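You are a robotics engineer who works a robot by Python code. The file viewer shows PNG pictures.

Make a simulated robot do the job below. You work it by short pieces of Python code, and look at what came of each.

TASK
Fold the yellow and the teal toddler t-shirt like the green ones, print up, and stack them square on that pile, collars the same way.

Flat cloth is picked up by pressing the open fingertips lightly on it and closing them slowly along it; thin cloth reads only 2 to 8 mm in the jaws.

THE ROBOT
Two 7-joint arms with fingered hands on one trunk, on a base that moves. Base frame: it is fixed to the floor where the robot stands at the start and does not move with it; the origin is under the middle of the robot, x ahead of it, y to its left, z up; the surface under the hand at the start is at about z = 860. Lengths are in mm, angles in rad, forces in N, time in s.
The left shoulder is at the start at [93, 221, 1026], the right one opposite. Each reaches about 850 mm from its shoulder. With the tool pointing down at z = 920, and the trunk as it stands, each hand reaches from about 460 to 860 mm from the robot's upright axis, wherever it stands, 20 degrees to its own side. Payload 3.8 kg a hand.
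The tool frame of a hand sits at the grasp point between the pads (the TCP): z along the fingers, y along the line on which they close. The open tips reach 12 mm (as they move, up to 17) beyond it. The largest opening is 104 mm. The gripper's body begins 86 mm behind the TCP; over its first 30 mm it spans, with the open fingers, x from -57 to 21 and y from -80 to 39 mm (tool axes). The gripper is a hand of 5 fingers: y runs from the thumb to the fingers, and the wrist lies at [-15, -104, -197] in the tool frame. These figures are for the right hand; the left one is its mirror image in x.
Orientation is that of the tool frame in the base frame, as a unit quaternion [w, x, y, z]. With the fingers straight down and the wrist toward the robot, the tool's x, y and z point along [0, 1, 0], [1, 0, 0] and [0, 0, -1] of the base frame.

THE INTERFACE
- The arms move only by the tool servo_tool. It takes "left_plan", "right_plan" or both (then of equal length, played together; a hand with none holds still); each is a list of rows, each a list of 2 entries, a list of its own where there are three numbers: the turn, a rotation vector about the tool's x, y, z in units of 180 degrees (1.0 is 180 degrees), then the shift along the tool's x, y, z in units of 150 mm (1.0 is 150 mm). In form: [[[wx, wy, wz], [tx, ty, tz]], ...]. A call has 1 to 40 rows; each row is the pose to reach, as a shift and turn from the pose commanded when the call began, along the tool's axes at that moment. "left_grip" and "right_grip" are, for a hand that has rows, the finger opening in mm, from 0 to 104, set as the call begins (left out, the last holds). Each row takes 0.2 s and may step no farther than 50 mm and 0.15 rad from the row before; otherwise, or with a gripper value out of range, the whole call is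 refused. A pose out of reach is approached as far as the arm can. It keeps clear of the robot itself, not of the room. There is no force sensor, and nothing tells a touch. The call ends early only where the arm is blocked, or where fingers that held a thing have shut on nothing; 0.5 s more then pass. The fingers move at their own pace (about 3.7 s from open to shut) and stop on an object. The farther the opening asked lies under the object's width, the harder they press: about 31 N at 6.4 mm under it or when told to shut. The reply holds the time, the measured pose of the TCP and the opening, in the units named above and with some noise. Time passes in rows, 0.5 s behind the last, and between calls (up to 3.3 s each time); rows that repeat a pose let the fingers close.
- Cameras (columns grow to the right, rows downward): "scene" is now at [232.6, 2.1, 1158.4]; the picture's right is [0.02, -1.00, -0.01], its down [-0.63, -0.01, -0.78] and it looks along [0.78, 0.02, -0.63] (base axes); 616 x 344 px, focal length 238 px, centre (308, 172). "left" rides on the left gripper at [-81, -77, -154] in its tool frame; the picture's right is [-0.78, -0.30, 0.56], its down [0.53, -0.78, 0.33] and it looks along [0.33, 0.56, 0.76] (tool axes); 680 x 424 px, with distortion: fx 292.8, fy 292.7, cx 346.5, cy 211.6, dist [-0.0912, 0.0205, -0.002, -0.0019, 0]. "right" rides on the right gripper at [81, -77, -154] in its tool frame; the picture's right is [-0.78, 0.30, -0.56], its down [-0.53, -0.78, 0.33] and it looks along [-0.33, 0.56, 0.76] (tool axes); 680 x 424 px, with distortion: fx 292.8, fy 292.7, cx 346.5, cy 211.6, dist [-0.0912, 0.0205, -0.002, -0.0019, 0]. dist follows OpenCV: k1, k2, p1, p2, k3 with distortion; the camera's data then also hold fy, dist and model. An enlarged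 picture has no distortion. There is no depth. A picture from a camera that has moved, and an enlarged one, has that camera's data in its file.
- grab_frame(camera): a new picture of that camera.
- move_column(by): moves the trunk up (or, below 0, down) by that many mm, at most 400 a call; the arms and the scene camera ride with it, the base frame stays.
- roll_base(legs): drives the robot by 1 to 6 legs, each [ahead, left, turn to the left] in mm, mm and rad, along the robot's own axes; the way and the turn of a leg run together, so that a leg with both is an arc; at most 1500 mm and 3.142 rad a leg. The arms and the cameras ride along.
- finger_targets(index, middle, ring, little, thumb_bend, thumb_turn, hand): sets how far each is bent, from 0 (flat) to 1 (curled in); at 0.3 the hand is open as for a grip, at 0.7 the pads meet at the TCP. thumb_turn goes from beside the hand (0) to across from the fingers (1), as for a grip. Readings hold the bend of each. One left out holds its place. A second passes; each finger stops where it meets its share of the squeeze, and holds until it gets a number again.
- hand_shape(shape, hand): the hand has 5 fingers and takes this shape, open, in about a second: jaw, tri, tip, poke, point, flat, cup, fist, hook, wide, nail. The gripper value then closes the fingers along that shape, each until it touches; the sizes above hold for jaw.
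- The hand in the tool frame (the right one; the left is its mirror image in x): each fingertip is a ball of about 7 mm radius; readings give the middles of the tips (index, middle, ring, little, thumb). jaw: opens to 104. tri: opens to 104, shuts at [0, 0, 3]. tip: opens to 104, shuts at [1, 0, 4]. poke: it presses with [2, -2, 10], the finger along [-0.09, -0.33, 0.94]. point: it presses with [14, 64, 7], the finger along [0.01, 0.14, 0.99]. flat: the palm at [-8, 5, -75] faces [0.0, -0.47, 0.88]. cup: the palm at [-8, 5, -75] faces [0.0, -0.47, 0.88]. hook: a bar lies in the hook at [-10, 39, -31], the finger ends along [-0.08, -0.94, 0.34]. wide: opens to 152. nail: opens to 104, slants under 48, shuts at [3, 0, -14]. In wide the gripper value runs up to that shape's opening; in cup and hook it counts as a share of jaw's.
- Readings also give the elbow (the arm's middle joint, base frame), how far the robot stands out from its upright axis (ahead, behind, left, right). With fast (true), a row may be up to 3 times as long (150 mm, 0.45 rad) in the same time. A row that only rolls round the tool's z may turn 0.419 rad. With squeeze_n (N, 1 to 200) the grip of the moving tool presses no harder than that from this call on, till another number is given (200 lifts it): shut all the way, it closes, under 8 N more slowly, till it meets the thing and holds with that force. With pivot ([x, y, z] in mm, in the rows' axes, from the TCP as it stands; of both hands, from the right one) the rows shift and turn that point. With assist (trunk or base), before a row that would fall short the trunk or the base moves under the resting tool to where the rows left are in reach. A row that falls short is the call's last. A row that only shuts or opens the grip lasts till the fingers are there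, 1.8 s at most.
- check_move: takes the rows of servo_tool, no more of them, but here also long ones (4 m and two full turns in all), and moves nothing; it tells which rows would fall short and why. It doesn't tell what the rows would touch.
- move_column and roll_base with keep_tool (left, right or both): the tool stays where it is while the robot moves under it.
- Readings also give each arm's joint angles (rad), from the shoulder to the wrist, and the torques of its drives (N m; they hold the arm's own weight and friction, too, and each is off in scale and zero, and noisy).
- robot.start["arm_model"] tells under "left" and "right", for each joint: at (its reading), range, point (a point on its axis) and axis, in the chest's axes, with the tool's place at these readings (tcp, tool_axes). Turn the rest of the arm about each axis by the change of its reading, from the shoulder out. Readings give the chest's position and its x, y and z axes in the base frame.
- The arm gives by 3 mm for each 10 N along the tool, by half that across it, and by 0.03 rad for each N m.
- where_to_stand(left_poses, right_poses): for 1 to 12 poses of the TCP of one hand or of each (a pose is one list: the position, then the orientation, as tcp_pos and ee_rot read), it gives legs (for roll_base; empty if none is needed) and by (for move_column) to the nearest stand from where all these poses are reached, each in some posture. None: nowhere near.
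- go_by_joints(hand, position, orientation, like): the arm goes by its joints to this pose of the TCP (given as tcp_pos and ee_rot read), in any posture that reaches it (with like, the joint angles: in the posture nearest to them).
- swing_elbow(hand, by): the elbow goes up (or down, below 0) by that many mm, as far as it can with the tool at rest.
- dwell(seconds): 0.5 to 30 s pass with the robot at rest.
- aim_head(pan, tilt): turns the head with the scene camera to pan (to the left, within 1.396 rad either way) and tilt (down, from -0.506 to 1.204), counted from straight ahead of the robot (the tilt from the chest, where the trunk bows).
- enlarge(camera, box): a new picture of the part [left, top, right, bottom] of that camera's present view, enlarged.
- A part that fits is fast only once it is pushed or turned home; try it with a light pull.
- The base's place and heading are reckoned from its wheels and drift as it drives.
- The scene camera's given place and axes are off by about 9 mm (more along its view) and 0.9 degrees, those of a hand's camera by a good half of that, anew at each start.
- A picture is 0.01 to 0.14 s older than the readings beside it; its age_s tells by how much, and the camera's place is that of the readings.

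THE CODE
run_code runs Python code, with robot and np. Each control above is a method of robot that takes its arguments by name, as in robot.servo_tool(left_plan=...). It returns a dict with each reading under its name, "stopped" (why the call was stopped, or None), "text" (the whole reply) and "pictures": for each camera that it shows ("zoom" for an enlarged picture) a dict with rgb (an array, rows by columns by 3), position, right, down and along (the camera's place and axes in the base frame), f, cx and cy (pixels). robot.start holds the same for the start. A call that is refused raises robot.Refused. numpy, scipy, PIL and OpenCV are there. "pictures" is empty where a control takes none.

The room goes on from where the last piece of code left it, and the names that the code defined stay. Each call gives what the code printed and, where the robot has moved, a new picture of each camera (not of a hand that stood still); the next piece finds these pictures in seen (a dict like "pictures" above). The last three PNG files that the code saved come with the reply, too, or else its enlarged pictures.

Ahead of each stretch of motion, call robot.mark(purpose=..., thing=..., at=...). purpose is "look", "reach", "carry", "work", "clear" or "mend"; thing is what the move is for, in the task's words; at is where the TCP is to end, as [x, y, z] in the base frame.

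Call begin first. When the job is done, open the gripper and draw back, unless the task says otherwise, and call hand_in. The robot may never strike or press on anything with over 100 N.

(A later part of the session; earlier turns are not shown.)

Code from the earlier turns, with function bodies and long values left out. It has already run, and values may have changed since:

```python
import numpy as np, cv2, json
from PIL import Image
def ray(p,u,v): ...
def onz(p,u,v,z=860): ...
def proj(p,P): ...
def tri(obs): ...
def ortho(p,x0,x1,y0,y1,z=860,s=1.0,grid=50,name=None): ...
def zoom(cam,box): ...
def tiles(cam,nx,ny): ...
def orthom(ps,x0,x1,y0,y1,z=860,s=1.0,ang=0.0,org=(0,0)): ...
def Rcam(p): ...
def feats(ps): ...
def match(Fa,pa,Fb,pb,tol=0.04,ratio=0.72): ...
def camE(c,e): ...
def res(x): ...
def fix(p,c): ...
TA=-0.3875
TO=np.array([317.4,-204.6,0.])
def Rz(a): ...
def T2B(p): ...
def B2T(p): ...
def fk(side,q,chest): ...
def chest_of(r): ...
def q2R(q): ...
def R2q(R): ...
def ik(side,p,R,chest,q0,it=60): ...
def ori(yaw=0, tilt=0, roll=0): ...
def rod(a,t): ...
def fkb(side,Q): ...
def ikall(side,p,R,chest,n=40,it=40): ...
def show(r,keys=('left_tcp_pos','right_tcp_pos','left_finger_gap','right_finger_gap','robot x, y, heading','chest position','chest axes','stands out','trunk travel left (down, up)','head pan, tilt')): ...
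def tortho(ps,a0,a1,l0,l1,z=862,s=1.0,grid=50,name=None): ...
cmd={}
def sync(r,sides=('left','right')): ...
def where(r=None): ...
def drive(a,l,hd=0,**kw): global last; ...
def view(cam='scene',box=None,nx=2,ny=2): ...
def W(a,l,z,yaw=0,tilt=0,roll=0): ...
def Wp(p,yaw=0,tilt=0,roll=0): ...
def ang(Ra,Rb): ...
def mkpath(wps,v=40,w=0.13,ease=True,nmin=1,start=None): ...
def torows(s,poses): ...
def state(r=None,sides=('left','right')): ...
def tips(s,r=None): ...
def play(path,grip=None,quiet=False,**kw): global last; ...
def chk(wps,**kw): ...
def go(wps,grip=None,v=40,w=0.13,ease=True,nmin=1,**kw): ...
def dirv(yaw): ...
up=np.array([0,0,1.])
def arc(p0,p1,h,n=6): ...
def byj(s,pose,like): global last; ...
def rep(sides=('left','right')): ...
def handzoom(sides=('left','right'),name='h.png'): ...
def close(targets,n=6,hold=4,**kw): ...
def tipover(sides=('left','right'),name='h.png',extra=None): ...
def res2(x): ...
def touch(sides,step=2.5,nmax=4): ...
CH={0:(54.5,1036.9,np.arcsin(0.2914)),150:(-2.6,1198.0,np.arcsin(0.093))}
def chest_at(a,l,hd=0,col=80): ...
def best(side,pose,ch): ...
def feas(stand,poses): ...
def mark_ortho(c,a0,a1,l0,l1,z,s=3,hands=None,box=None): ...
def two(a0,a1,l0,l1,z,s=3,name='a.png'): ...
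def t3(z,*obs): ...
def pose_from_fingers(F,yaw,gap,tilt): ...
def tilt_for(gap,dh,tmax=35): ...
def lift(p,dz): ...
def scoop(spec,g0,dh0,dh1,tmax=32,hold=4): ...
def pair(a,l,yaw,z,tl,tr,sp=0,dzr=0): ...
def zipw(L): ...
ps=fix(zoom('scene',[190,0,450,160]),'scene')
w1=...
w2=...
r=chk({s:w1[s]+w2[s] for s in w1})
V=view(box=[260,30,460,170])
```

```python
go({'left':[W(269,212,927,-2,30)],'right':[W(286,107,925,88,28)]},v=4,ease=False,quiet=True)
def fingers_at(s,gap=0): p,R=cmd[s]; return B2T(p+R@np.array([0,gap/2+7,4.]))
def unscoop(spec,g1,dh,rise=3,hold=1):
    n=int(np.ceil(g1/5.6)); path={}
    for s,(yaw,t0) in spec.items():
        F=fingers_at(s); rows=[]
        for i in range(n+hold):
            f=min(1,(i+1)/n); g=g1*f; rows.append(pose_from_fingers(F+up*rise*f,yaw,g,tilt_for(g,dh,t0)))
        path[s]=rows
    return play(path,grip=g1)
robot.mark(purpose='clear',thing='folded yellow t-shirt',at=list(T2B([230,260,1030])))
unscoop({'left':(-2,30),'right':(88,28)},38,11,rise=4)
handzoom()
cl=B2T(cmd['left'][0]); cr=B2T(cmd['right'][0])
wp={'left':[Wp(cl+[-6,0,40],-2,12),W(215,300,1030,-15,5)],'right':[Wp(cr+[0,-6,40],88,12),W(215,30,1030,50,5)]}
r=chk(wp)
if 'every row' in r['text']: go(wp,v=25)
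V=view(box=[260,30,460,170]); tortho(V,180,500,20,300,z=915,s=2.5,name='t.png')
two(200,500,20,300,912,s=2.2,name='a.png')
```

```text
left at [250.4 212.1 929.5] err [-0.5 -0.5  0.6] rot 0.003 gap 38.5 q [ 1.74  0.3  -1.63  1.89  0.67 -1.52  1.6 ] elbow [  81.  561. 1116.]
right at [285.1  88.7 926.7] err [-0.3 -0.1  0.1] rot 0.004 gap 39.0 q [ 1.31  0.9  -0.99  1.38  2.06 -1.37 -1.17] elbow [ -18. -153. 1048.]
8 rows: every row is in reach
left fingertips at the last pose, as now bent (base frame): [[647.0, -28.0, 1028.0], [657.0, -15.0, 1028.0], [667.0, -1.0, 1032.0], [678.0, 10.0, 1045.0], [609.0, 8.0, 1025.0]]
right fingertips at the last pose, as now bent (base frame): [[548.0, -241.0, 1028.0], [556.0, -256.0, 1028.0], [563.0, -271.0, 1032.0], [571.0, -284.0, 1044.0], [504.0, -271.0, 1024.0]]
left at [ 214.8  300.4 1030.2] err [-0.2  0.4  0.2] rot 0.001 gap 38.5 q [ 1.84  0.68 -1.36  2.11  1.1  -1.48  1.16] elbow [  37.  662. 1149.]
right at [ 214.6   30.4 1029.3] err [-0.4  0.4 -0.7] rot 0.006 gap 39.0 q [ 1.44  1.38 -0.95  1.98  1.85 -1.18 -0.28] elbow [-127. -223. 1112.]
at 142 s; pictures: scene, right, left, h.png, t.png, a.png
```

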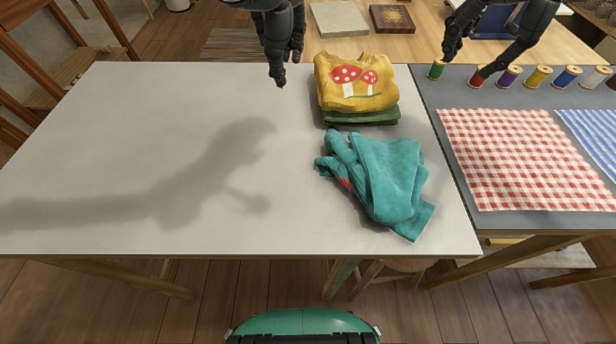

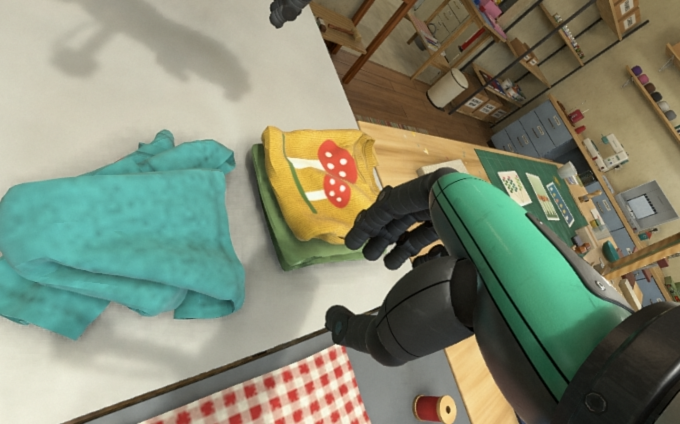

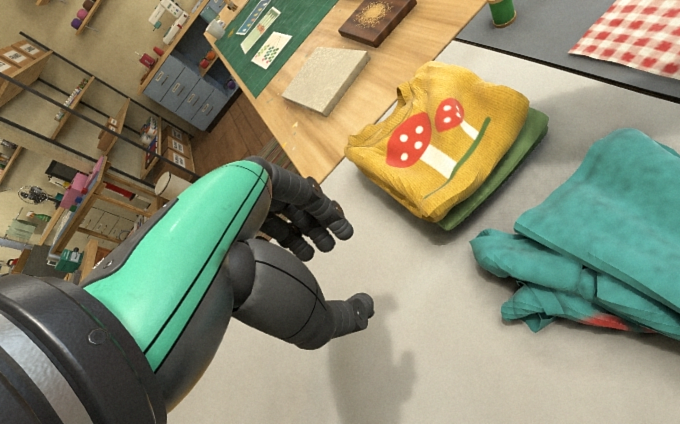

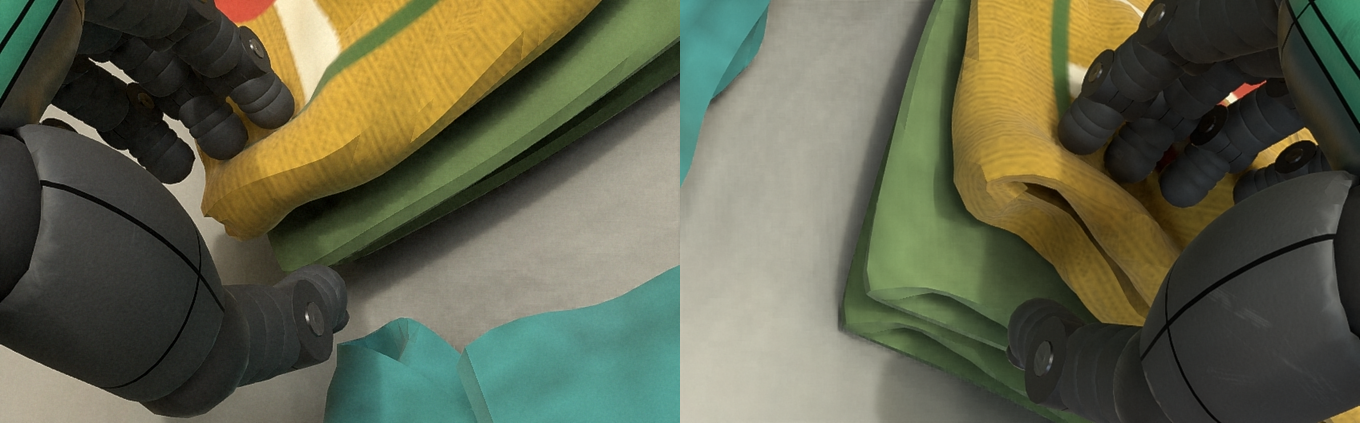

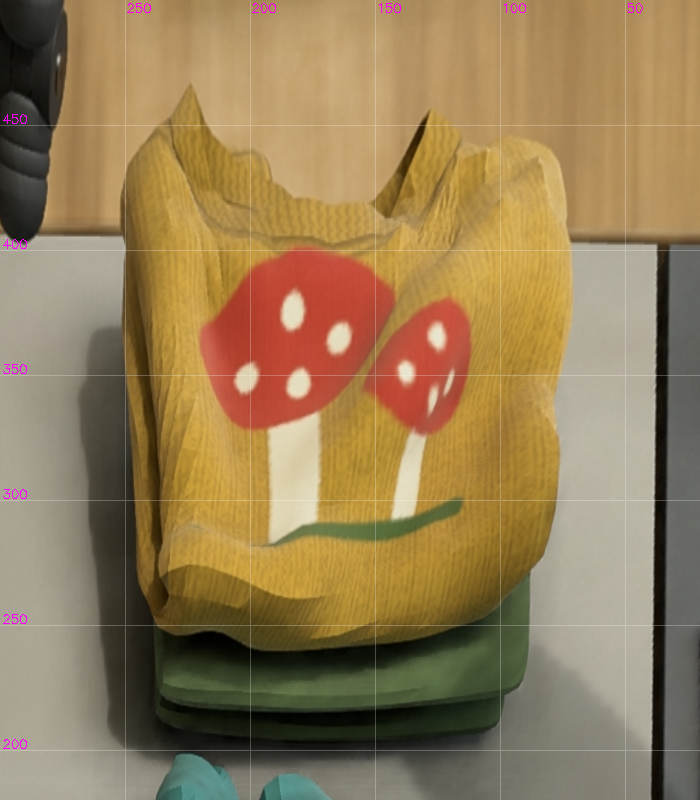

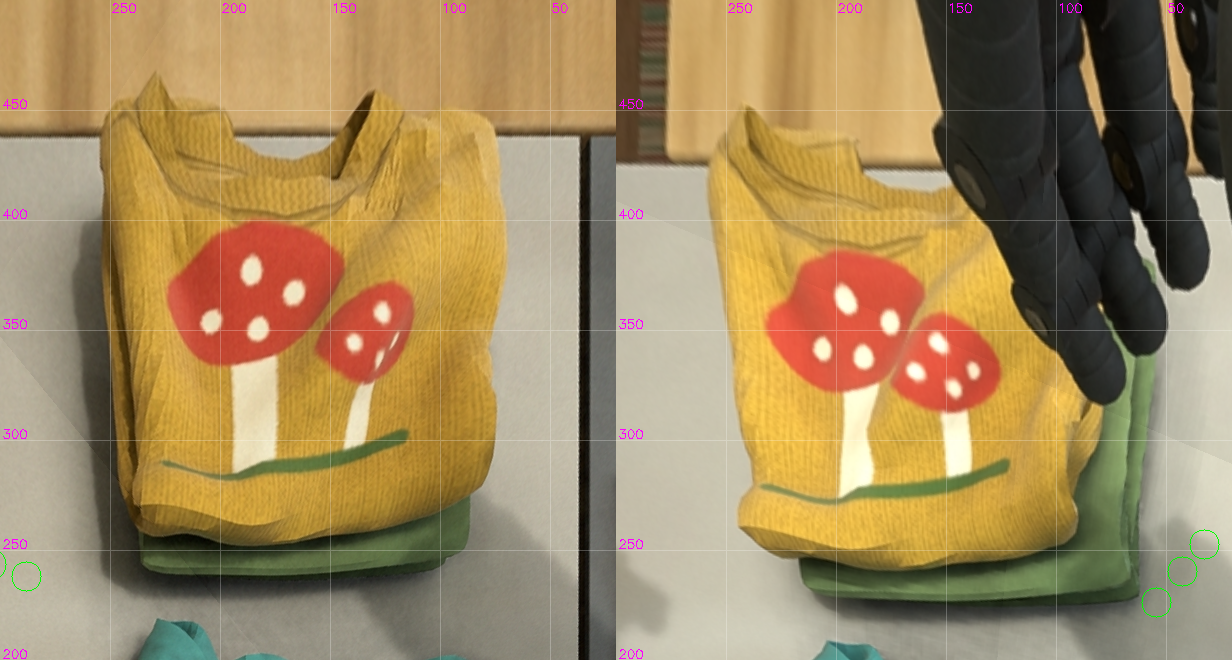

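```python
ZS=fix(zoom('scene',[285,120,475,245]),'scene'); ZL=fix(zoom('left',[455,120,680,345]),'left'); ZR=fix(zoom('right',[0,115,260,350]),'right')
Image.fromarray(cv2.resize(ZS['rgb'],None,fx=2,fy=2,interpolation=cv2.INTER_CUBIC)).save('a.png')
Image.fromarray(cv2.resize(ZL['rgb'],None,fx=2,fy=2,interpolation=cv2.INTER_CUBIC)).save('h.png')
Image.fromarray(cv2.resize(ZR['rgb'],None,fx=2,fy=2,interpolation=cv2.INTER_CUBIC)).save('t.png')
```

```text
at 142 s; pictures: a.png, h.png, t.png
```

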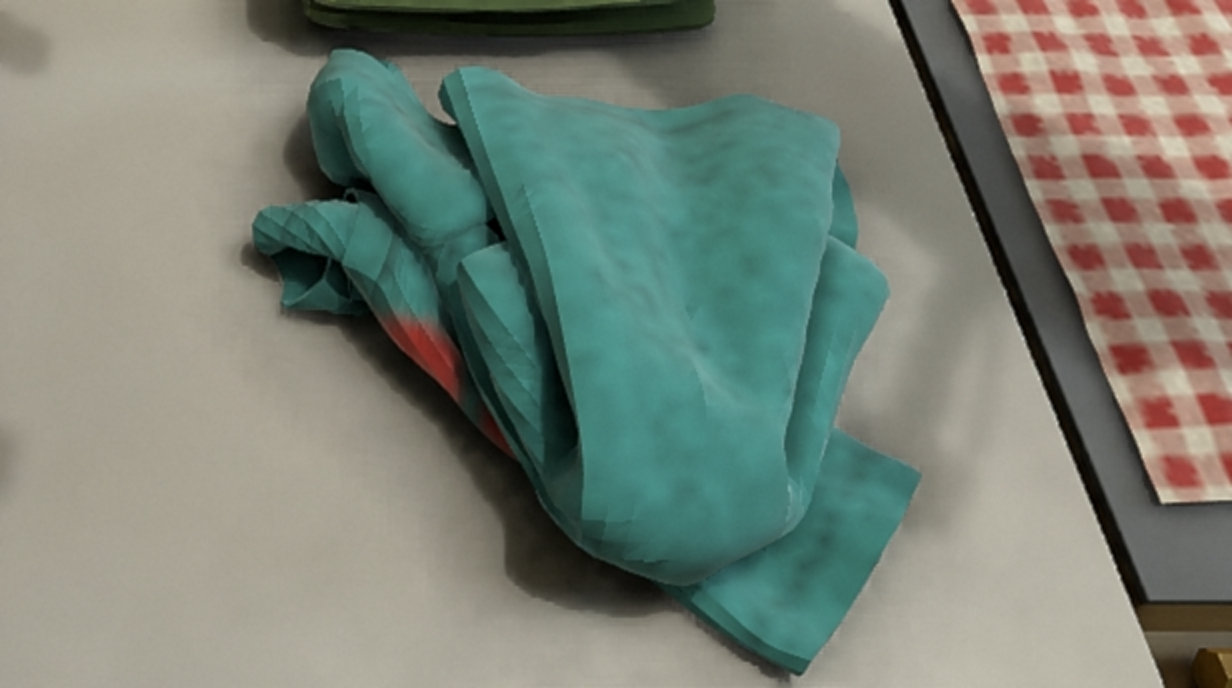

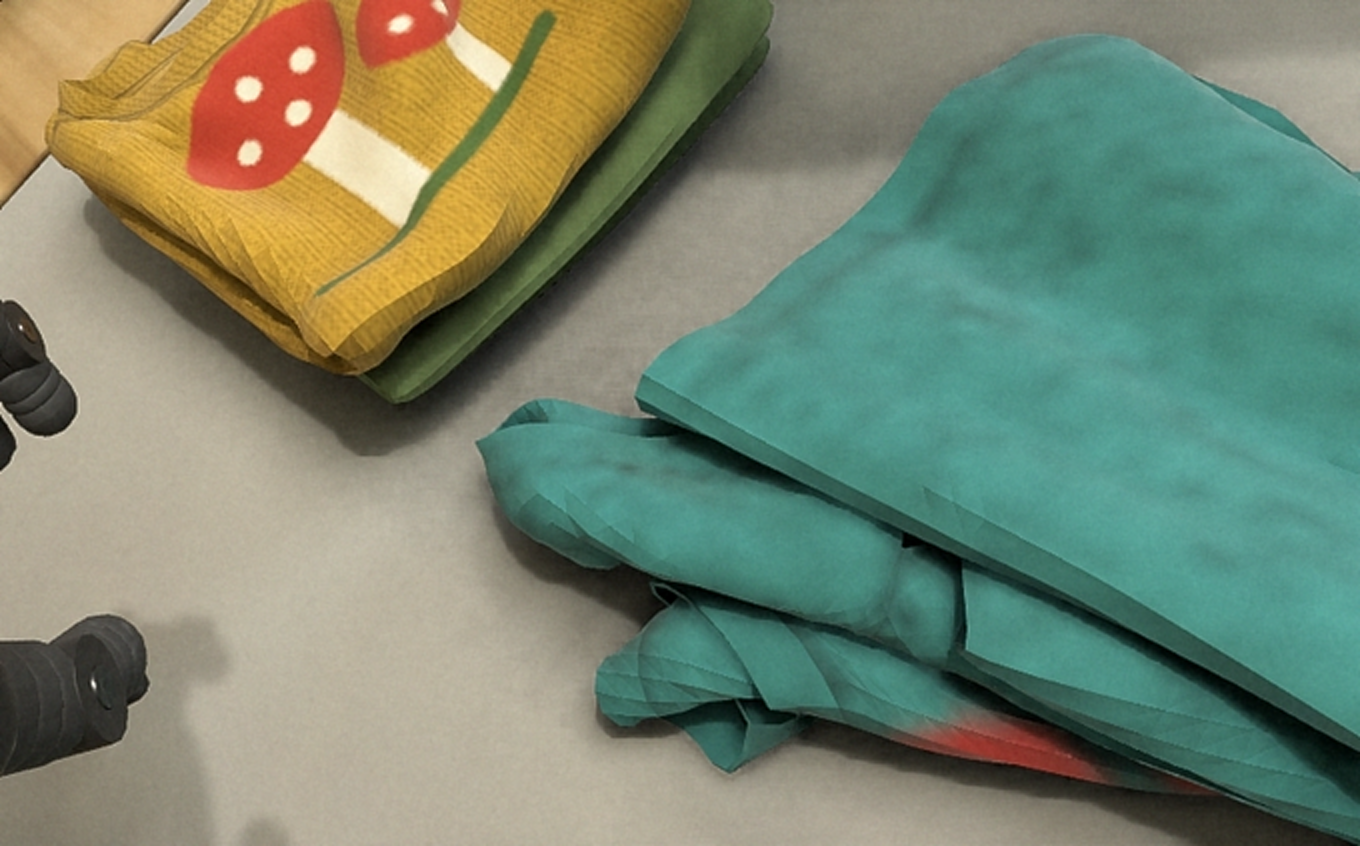

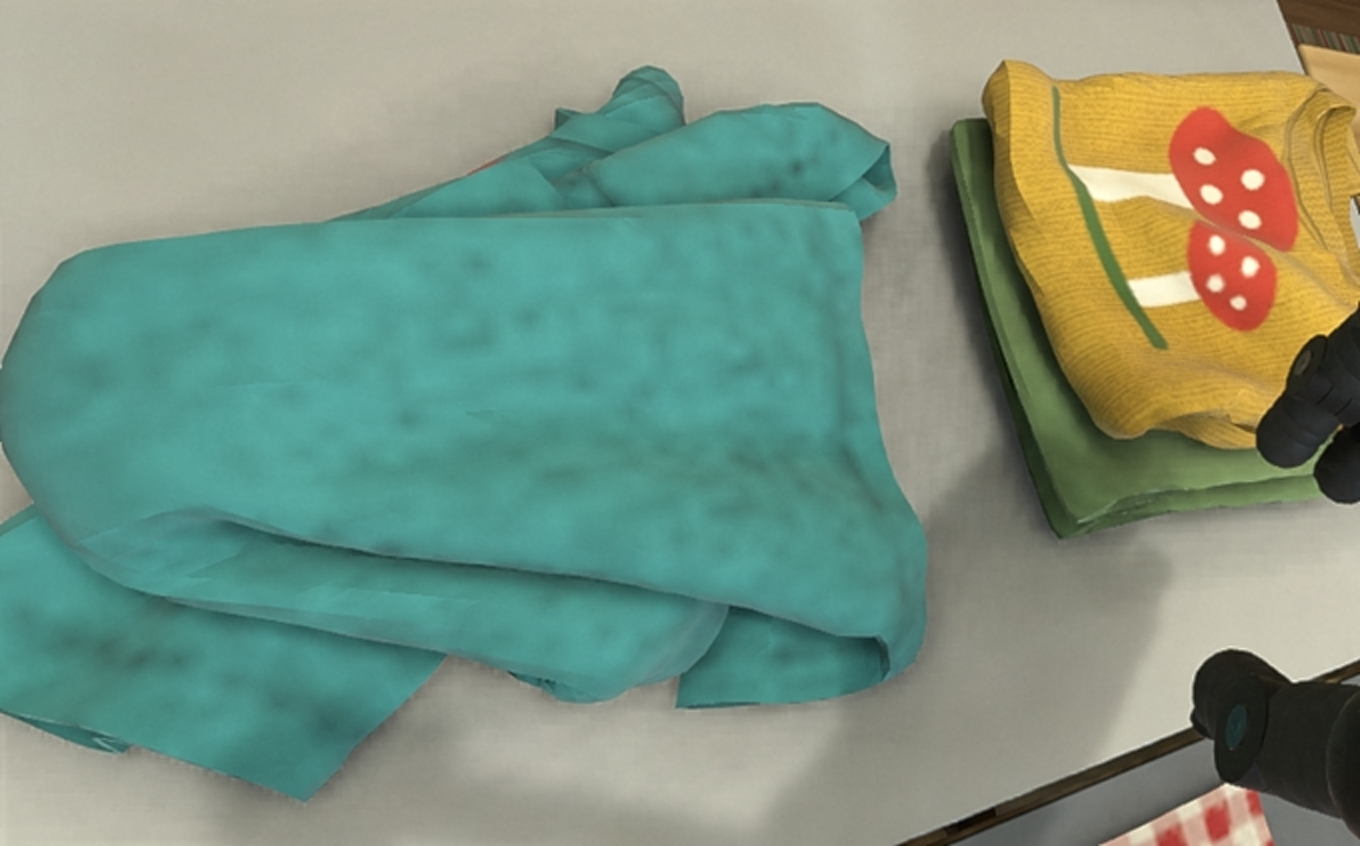

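```python
def enh(im,f=1.6):
    g=im.astype(float); m=cv2.GaussianBlur(g,(0,0),25); o=np.clip(128+(g-m)*2.2+(m-128)*0.6,0,255).astype(np.uint8)
    return cv2.resize(o,None,fx=f,fy=f,interpolation=cv2.INTER_CUBIC)
Z1=fix(zoom('right',[140,255,260,335]),'right'); Z2=fix(zoom('right',[180,130,270,260]),'right'); Z3=fix(zoom('right',[0,255,130,345]),'right')
Image.fromarray(enh(Z1['rgb'])).save('a.png'); Image.fromarray(enh(Z2['rgb'])).save('h.png'); Image.fromarray(enh(Z3['rgb'])).save('t.png')
```

```text
at 142 s; pictures: a.png, h.png, t.png
```

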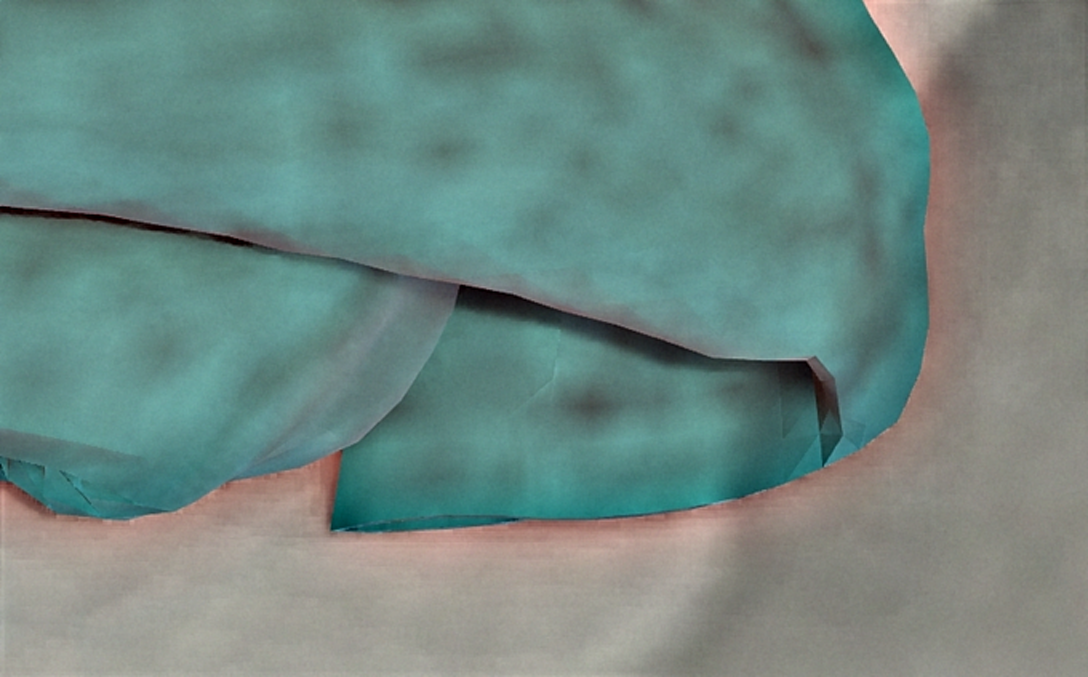

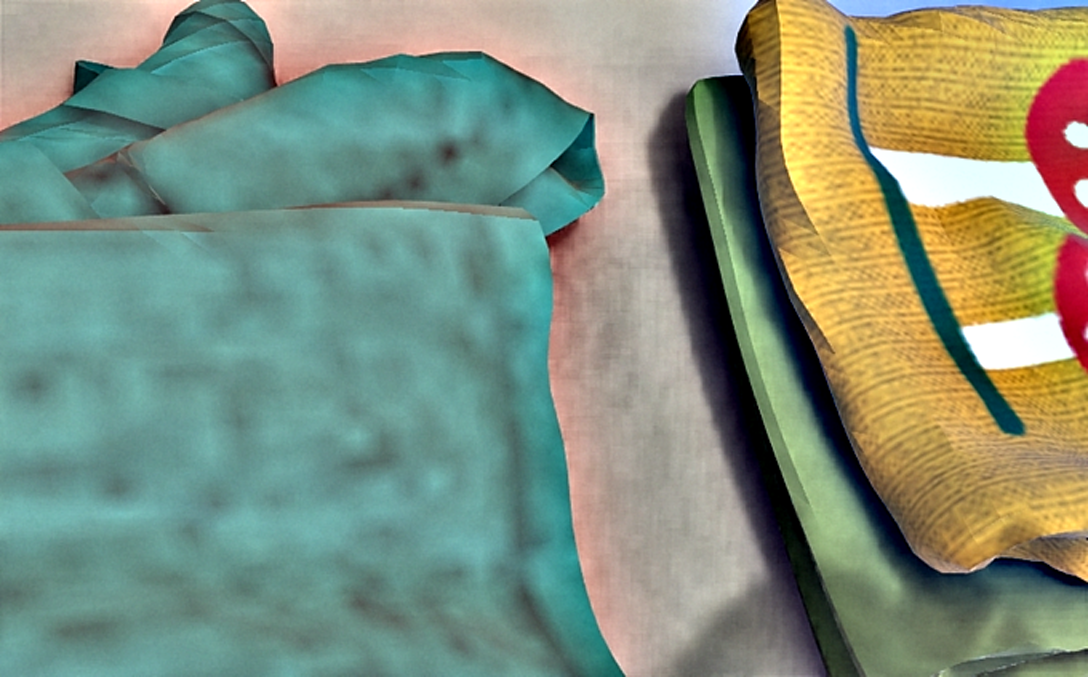

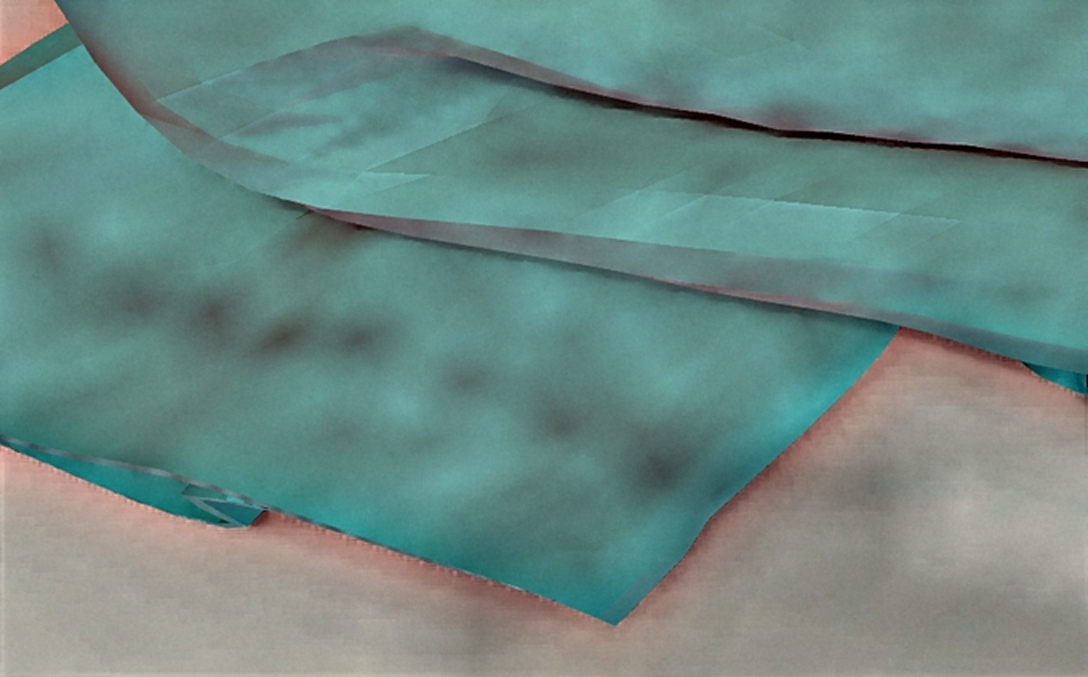

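```python
def sweep(views,a0,a1,l0,l1,zs,s=1.0,win=13,sig=4):
    sc=[]
    for z in zs:
        ims=[];ms=[]
        for v in views:
            im=orthom(v,a0,a1,l0,l1,z=z,s=s,ang=TA,org=TO[:2]); g=np.log(im.astype(np.float32).sum(2)+20)
            ms.append(im.sum(2)>0); ims.append(cv2.GaussianBlur(g,(0,0),0.9)-cv2.GaussianBlur(g,(0,0),sig))
        tot=0
        for i in range(len(ims)):
            for j in range(i):
                b=lambda x:cv2.GaussianBlur(x,(0,0),win/2.5)
                tot=tot+b(ims[i]*ims[j])/np.sqrt(b(ims[i]**2)*b(ims[j]**2)+1e-9)*(ms[i]&ms[j])
        sc.append(tot)
    sc=np.array(sc); return np.array(zs)[sc.argmax(0)],sc.max(0)
VS=view(box=[285,30,475,245],nx=2,ny=3); VL=view('left',box=[330,50,680,345],nx=3,ny=3)
H,Cf=sweep([VS,VL],60,460,50,270,np.arange(860,960,2.),s=1.5)
for a in range(440,70,-20):
    print(a,' '.join('%4d'%(H[int((460-a)*1.5),int((270-l)*1.5)]-860) if Cf[int((460-a)*1.5),int((270-l)*1.5)]>0.5 else '   .' for l in range(250,60,-15)))
print('l  ',' '.join('%4d'%l for l in range(250,60,-15)))
for n,o in [('B tip',[(ZS,345/2,50/2),(ZL,478/2,442/2),(ZR,888/2,140/2)]),('H1',[(ZS,462/2,68/2),(ZL,642/2,378/2),(ZR,855/2,210/2)]),('collar end',[(ZS,255/2,225/2),(ZL,597/2,685/2),(ZR,650/2,68/2)]),('A corner',[(ZS,920/2,475/2),(ZR,305/2,800/2)]),('ring',[(ZS,490/2,222/2),(ZL,903/2,545/2)])]:
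    P,e=tri(o); print(n,B2T(P).round(1),e)
ims=[tortho([p],-10,270,20,290,z=895,s=2.4) for p in [ZS,ZL]]
Image.fromarray(np.hstack(ims)).save('t.png')
```

```text
440    .    .    .    .    .    .   84    .    .   92   74    .    .
420    8    .    .    .    .    .   94    .    .   98    .    .    .
400   64   74    .   62   62    8   60    .    .    .    .    .   50
380   74    .   50   48    .   64    .    .    .   28   84    .   56
360   76   74    .    .   90    .   52    .    .    .    .   74   46
340   68   74    .   52   50   52    .    .   78   50    .   84   50
320   66   72    .    4    .    .    0   48   40    .    .    .   48
300   64   76   10   30   70    .   54   52   50   50    .   68   58
280   14   76   42   84   56   60   56   52   30   32   34   64   26
260   24   40   40   16   36   14   34   12   12   12   12   56   76
240    .    6   82   78   72   60   22   62   64   68    .   96   80
220    6    .   70    .   90   60   60   62    .    .    .    .   76
200    .    .   98    .   76    .   12    .    8   40   16   20   82
180    .    .   44   32   50   44   78   88   54   22    8    .   82
160   84    .   32   32   40   48   46   42   38   30   32   38   34
140    .   64   18   28   48   44   92   44   36   34   38    .    .
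120    .   70   80   28    .   46   52    .   38    .    .    .    .
100   50    .   78   10   20   48   40    .    .    .    .    .    .
80    .   62   22    0    .   28    .    .    .    .    .    .    .
l    250  235  220  205  190  175  160  145  130  115  100   85   70
B tip [224.7 223.8 886.9] [2.8, 5.0, 4.3]
H1 [201.5 185.7 901.3] [1.8, 4.1, 4.4]
collar end [157.9 254.3 874.3] [0.9, 6.6, 5.9]
A corner [ 62.8  54.3 869.9] [2.9, 2.9]
ring [142.3 182.1 895. ] [1.0, 1.0]
at 142 s; pictures: t.png
```

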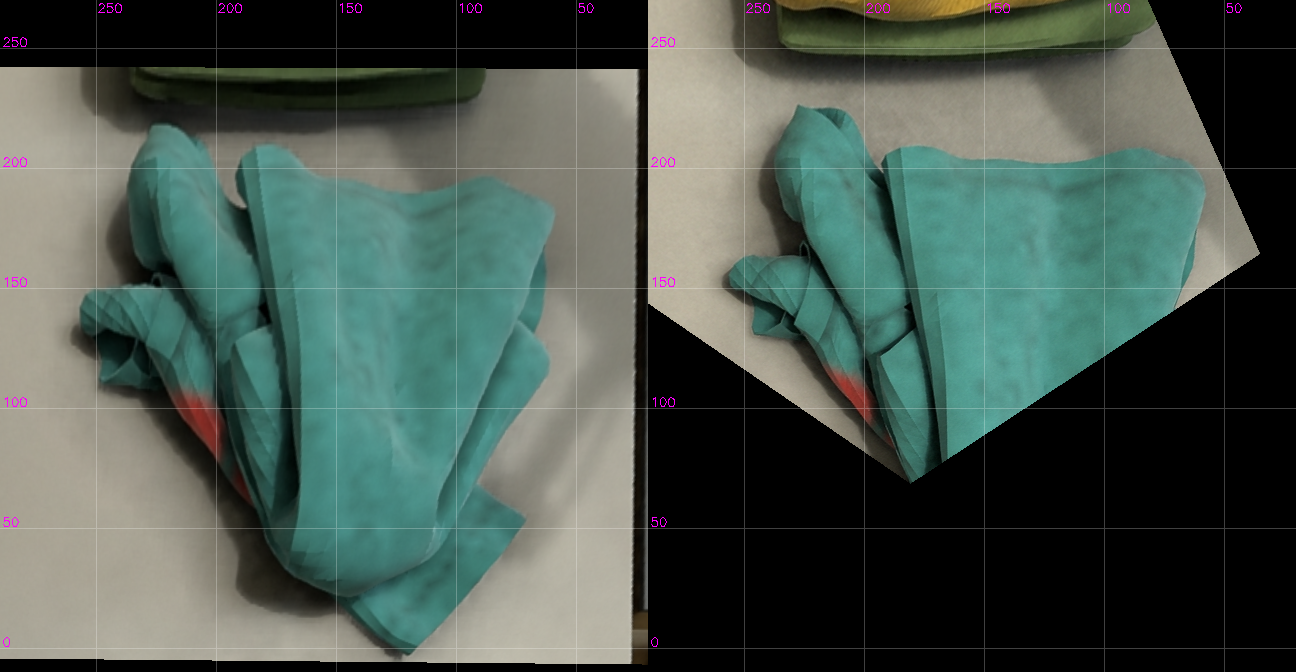

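```python
gB=np.array([194,224,0.])
wp={'left':[W(190,450,1040,-25,5),W(170,560,1040,-30,5)],'right':[W(195,150,1020,95,0),Wp(gB+up*935,118,-14)]}
r=chk(wp)
robot.mark(purpose='reach',thing='teal t-shirt, sleeve',at=list(T2B(gB+up*880)))
if 'every row' in r['text']: go(wp,v=32,grip=42)
Image.fromarray(mark_ortho('right',90,290,130,330,890,s=4)).save('a.png'); rep(['right'])
```

```text
12 rows: every row is in reach
left fingertips at the last pose, as now bent (base frame): [[698.0, 226.0, 1038.0], [711.0, 236.0, 1038.0], [725.0, 247.0, 1042.0], [738.0, 254.0, 1054.0], [670.0, 271.0, 1035.0]]
right fingertips at the last pose, as now bent (base frame): [[573.0, -47.0, 925.0], [590.0, -45.0, 925.0], [607.0, -43.0, 929.0], [621.0, -36.0, 940.0], [584.0, -97.0, 939.0]]
left at [ 170.6  560.9 1040.6] err [0.6 0.9 0.6] rot 0.004 gap 41.3 q [ 1.7   1.64 -1.17  2.23  1.72 -1.12  0.11] elbow [-198.  794. 1130.]
right at [193.3 224.3 934.7] err [-0.7  0.3 -0.3] rot 0.004 gap 41.9 q [ 1.54  0.59 -1.23  1.68  1.76 -1.59 -0.96] elbow [  48.  -79. 1077.]
right [0.54, 0.54, 0.54, 0.54, 0.54, 1.0] [14.09, 1.18, 10.97, 2.11, 0.53, 0.31, 0.15]
[[175.2, 245.1, 923.7], [190.5, 253.0, 923.7], [207.1, 199.2, 938.5]]
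at 145 s; pictures: scene, right, left, a.png
```

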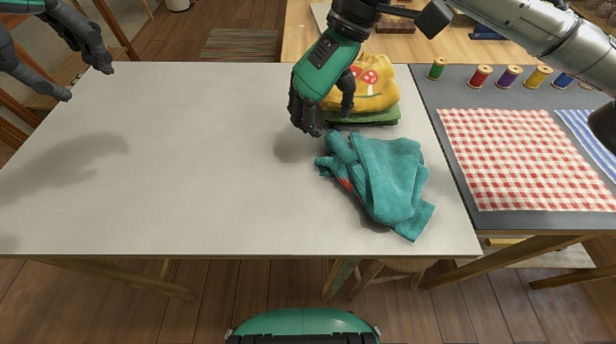

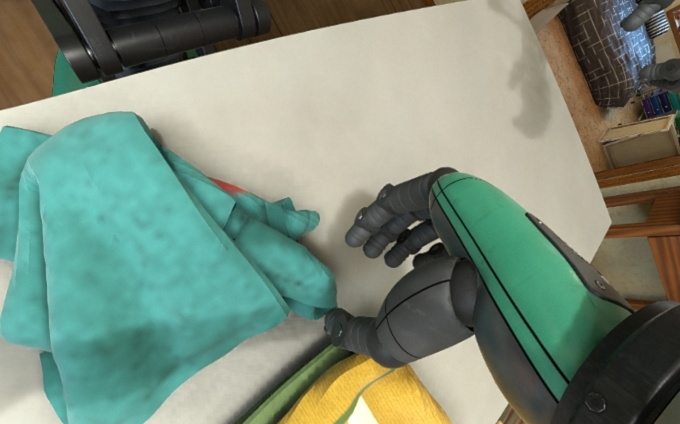

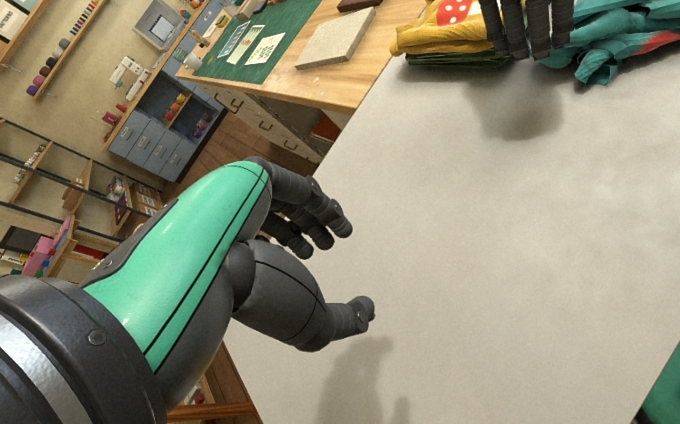

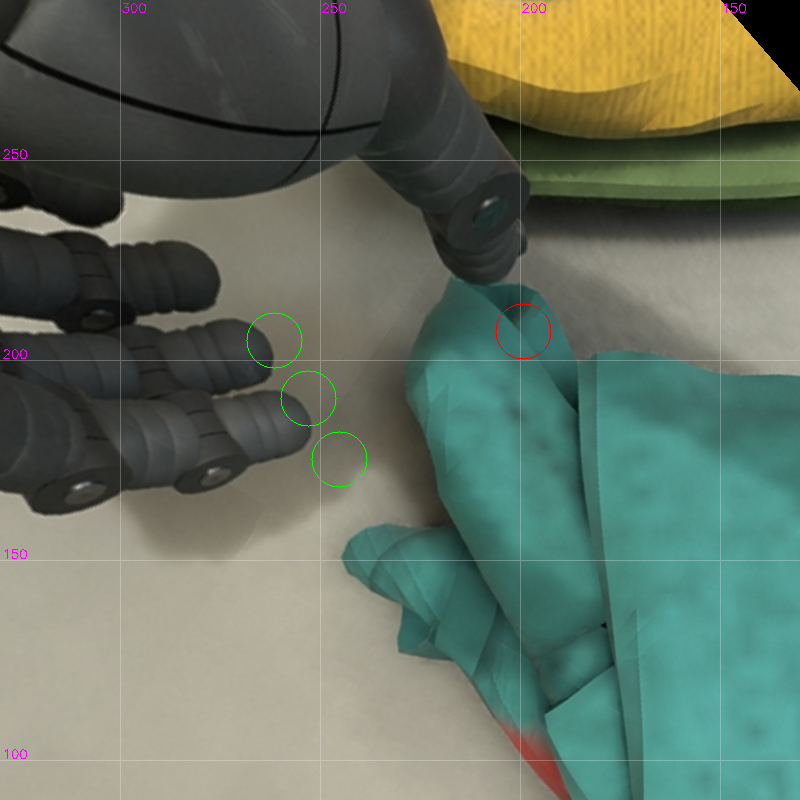

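```python
Image.fromarray(enh(zoom('right',[190,170,360,335])['rgb'],2)).save('a.png')
Image.fromarray(enh(zoom('left',[540,0,680,100])['rgb'],1.8)).save('h.png')
```

```text
at 145 s; pictures: a.png, h.png
```

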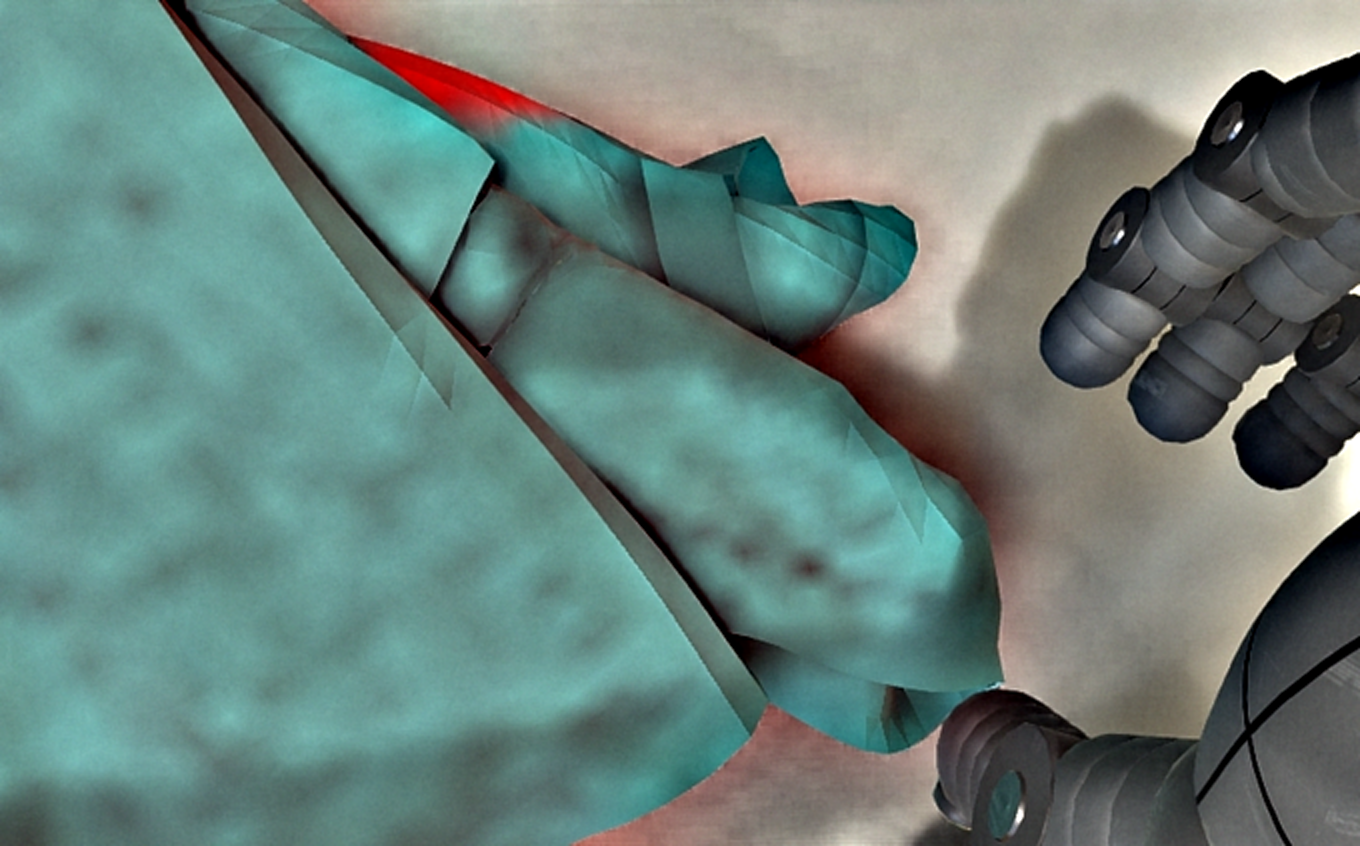

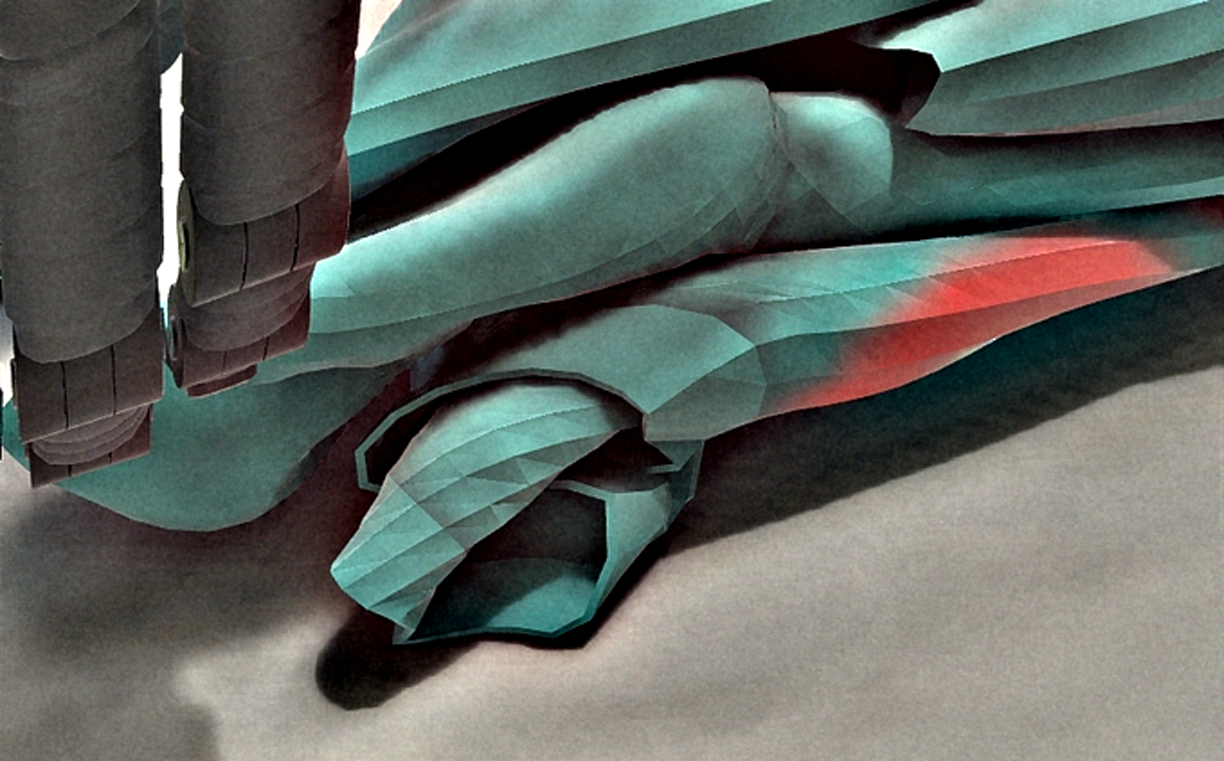

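```python
gB=np.array([188,220,0.])
go({'right':[Wp(gB+up*905,118,-14),Wp(gB+up*878,118,-14)]},v=12); handzoom(['right'],'a.png')
close({'right':Wp(gB+up*874,118,-8)},n=7,hold=3); rep(['right']); handzoom(['right'],'h.png')
robot.mark(purpose='carry',thing='teal t-shirt, lift it to hang open',at=list(T2B([170,330,1030])))
go({'right':[W(184,228,905,118,-6),W(168,290,985,105,0),W(160,340,1040,95,5)]},v=22)
```

```text
right at [188.  220.5 877.8] err [ 0.   0.5 -0.2] rot 0.003 gap 41.9 q [ 1.44  0.62 -1.27  1.72  1.68 -1.51 -1.  ] elbow [  38.  -86. 1052.]
right at [187.9 220.  873.8] err [-0.1  0.  -0.2] rot 0.002 gap 0.0 q [ 1.41  0.65 -1.25  1.69  1.77 -1.46 -1.07] elbow [  32.  -96. 1046.]
right [0.7, 0.71, 0.72, 0.72, 0.7, 1.0] [13.55, 2.2, 10.9, 3.42, 0.69, 0.42, -0.03]
[[180.4, 219.7, 867.9], [197.1, 226.6, 868.4], [192.3, 211.6, 871.0]]
right at [ 159.7  339.9 1040.5] err [-0.3 -0.1  0.5] rot 0.002 gap 0.0 q [ 1.62  0.5  -1.12  1.78  1.82 -1.3  -0.39] elbow [  62.  -56. 1099.]
at 153 s; pictures: scene, right, a.png, h.png
```

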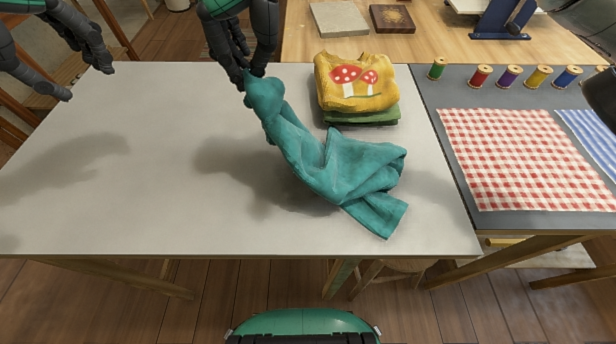

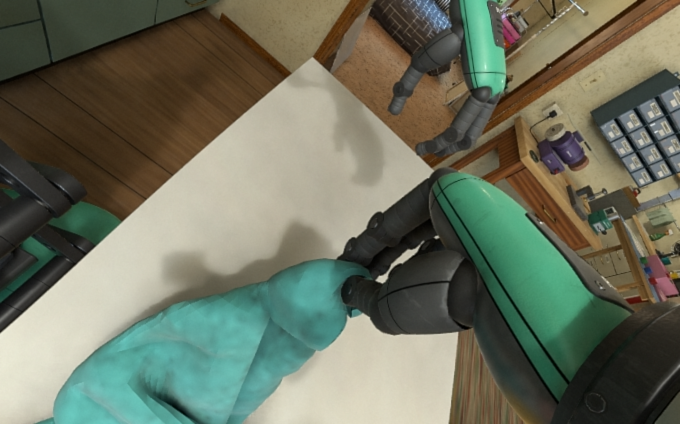

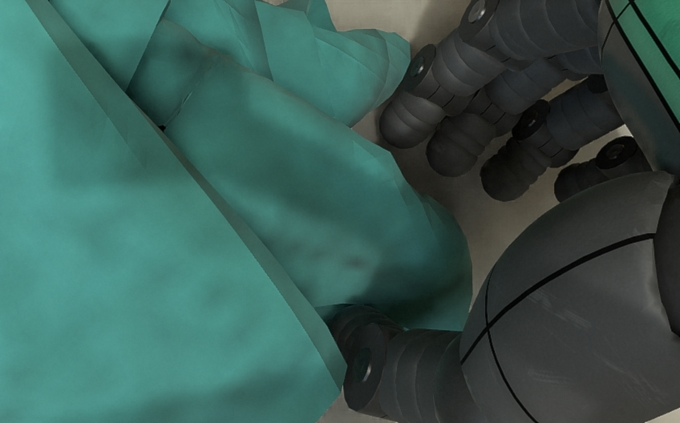

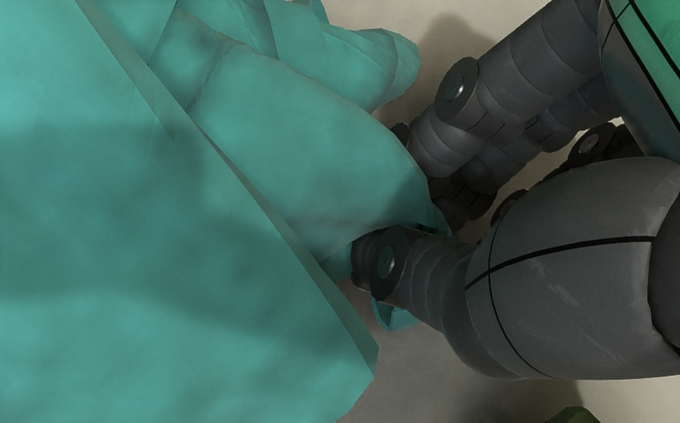

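```python
last=robot.move_column(by=190); sync(last); print(last['stopped'],last['trunk travel left (down, up)']); state()
x,y,h=last['robot x, y, heading']; cpn,cRn=chest_of(last); loc=Rz(-h)@(cpn-np.array([x,y,0])); CH[270]=(loc[0]+1.3,loc[2],np.arcsin(-cRn[2,0])); print(CH)
Image.fromarray(zoom('scene',[170,0,450,250])['rgb']).save('a.png')
drive(-300,510,0); state()
Image.fromarray(zoom('scene',[170,0,450,250])['rgb']).save('h.png')
```

```text
None [-389.0, 67.0]
left at [ 170.4  561.  1228.3] err [0. 0. 0.] rot 0.0 gap 41.3 q [ 1.04  1.46 -0.7   2.09  1.62 -1.16  0.09] elbow [-197.  789. 1312.]
right at [ 160.1  340.2 1228.5] err [0. 0. 0.] rot 0.0 gap 0.0 q [ 1.24  0.3  -0.83  1.59  1.58 -1.54 -0.5 ] elbow [  22.   -5. 1240.]
{0: (54.5, 1036.9, np.float64(0.2956900268253458)), 150: (-2.6, 1198.0, np.float64(0.09313458396835406)), 80: (np.float64(22.177985659768755), np.float64(1126.2), np.float64(0.17306259712541672)), 270: (np.float64(-18.665927791939392), np.float64(1319.1), np.float64(0.01400045737367484))}
stand [-293.   504.6   -0. ] None
left at [ 142.8  787.2 1229.3] err [0. 0. 0.] rot 0.0 gap 41.3 q [ 1.04  1.46 -0.7   2.08  1.62 -1.16  0.09] elbow [-224. 1016. 1312.]
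right at [ 132.2  566.7 1230.1] err [0. 0. 0.] rot 0.0 gap 0.0 q [ 1.24  0.3  -0.83  1.59  1.58 -1.54 -0.5 ] elbow [  -5.  221. 1241.]
at 160 s; pictures: scene, right, left, a.png, h.png
```

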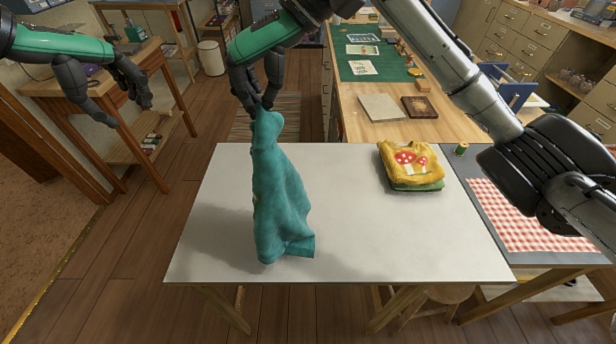

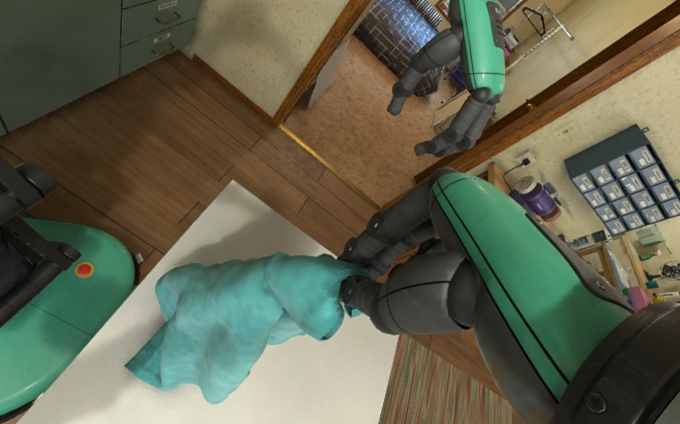

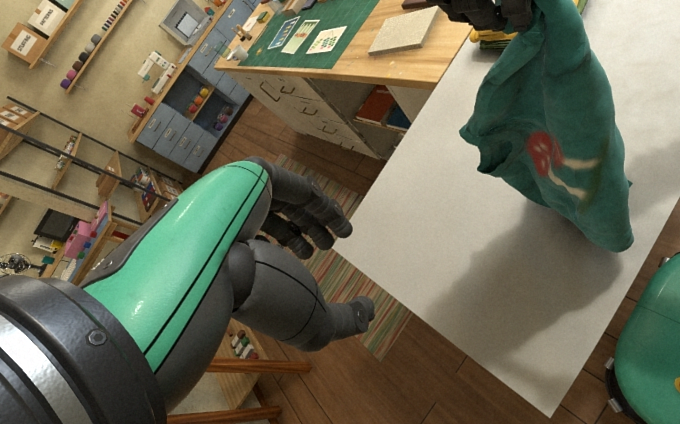

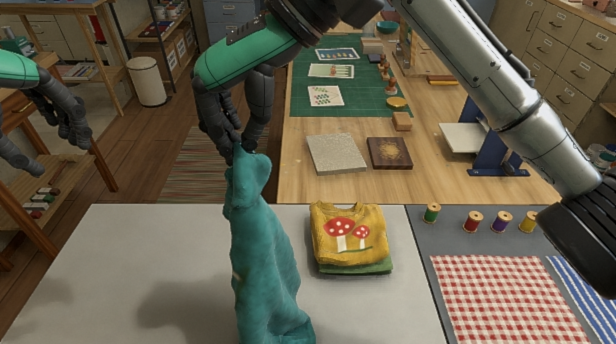

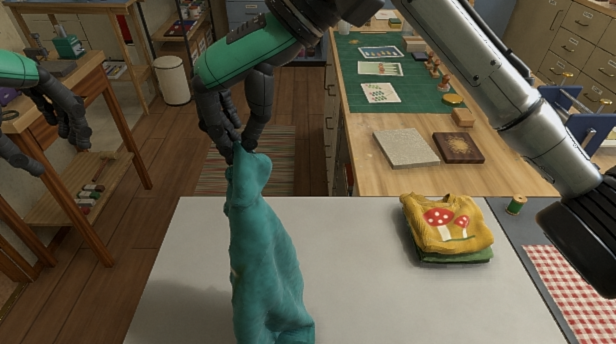

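```python
def big(im,f=2,gain=1.0): return cv2.resize(np.clip(im.astype(float)*gain,0,255).astype(np.uint8),None,fx=f,fy=f,interpolation=cv2.INTER_CUBIC)
ZL=fix(zoom('left',[440,0,660,270]),'left'); ZR=fix(zoom('right',[110,230,390,420]),'right'); ZS=fix(zoom('scene',[220,90,350,280]),'scene')
Image.fromarray(big(ZL['rgb'],2.4,1.7)).save('a.png'); Image.fromarray(big(ZR['rgb'],2,1.0)).save('h.png'); Image.fromarray(big(ZS['rgb'],2.8,1.4)).save('t.png')
```

```text
at 160 s; pictures: a.png, h.png, t.png
```

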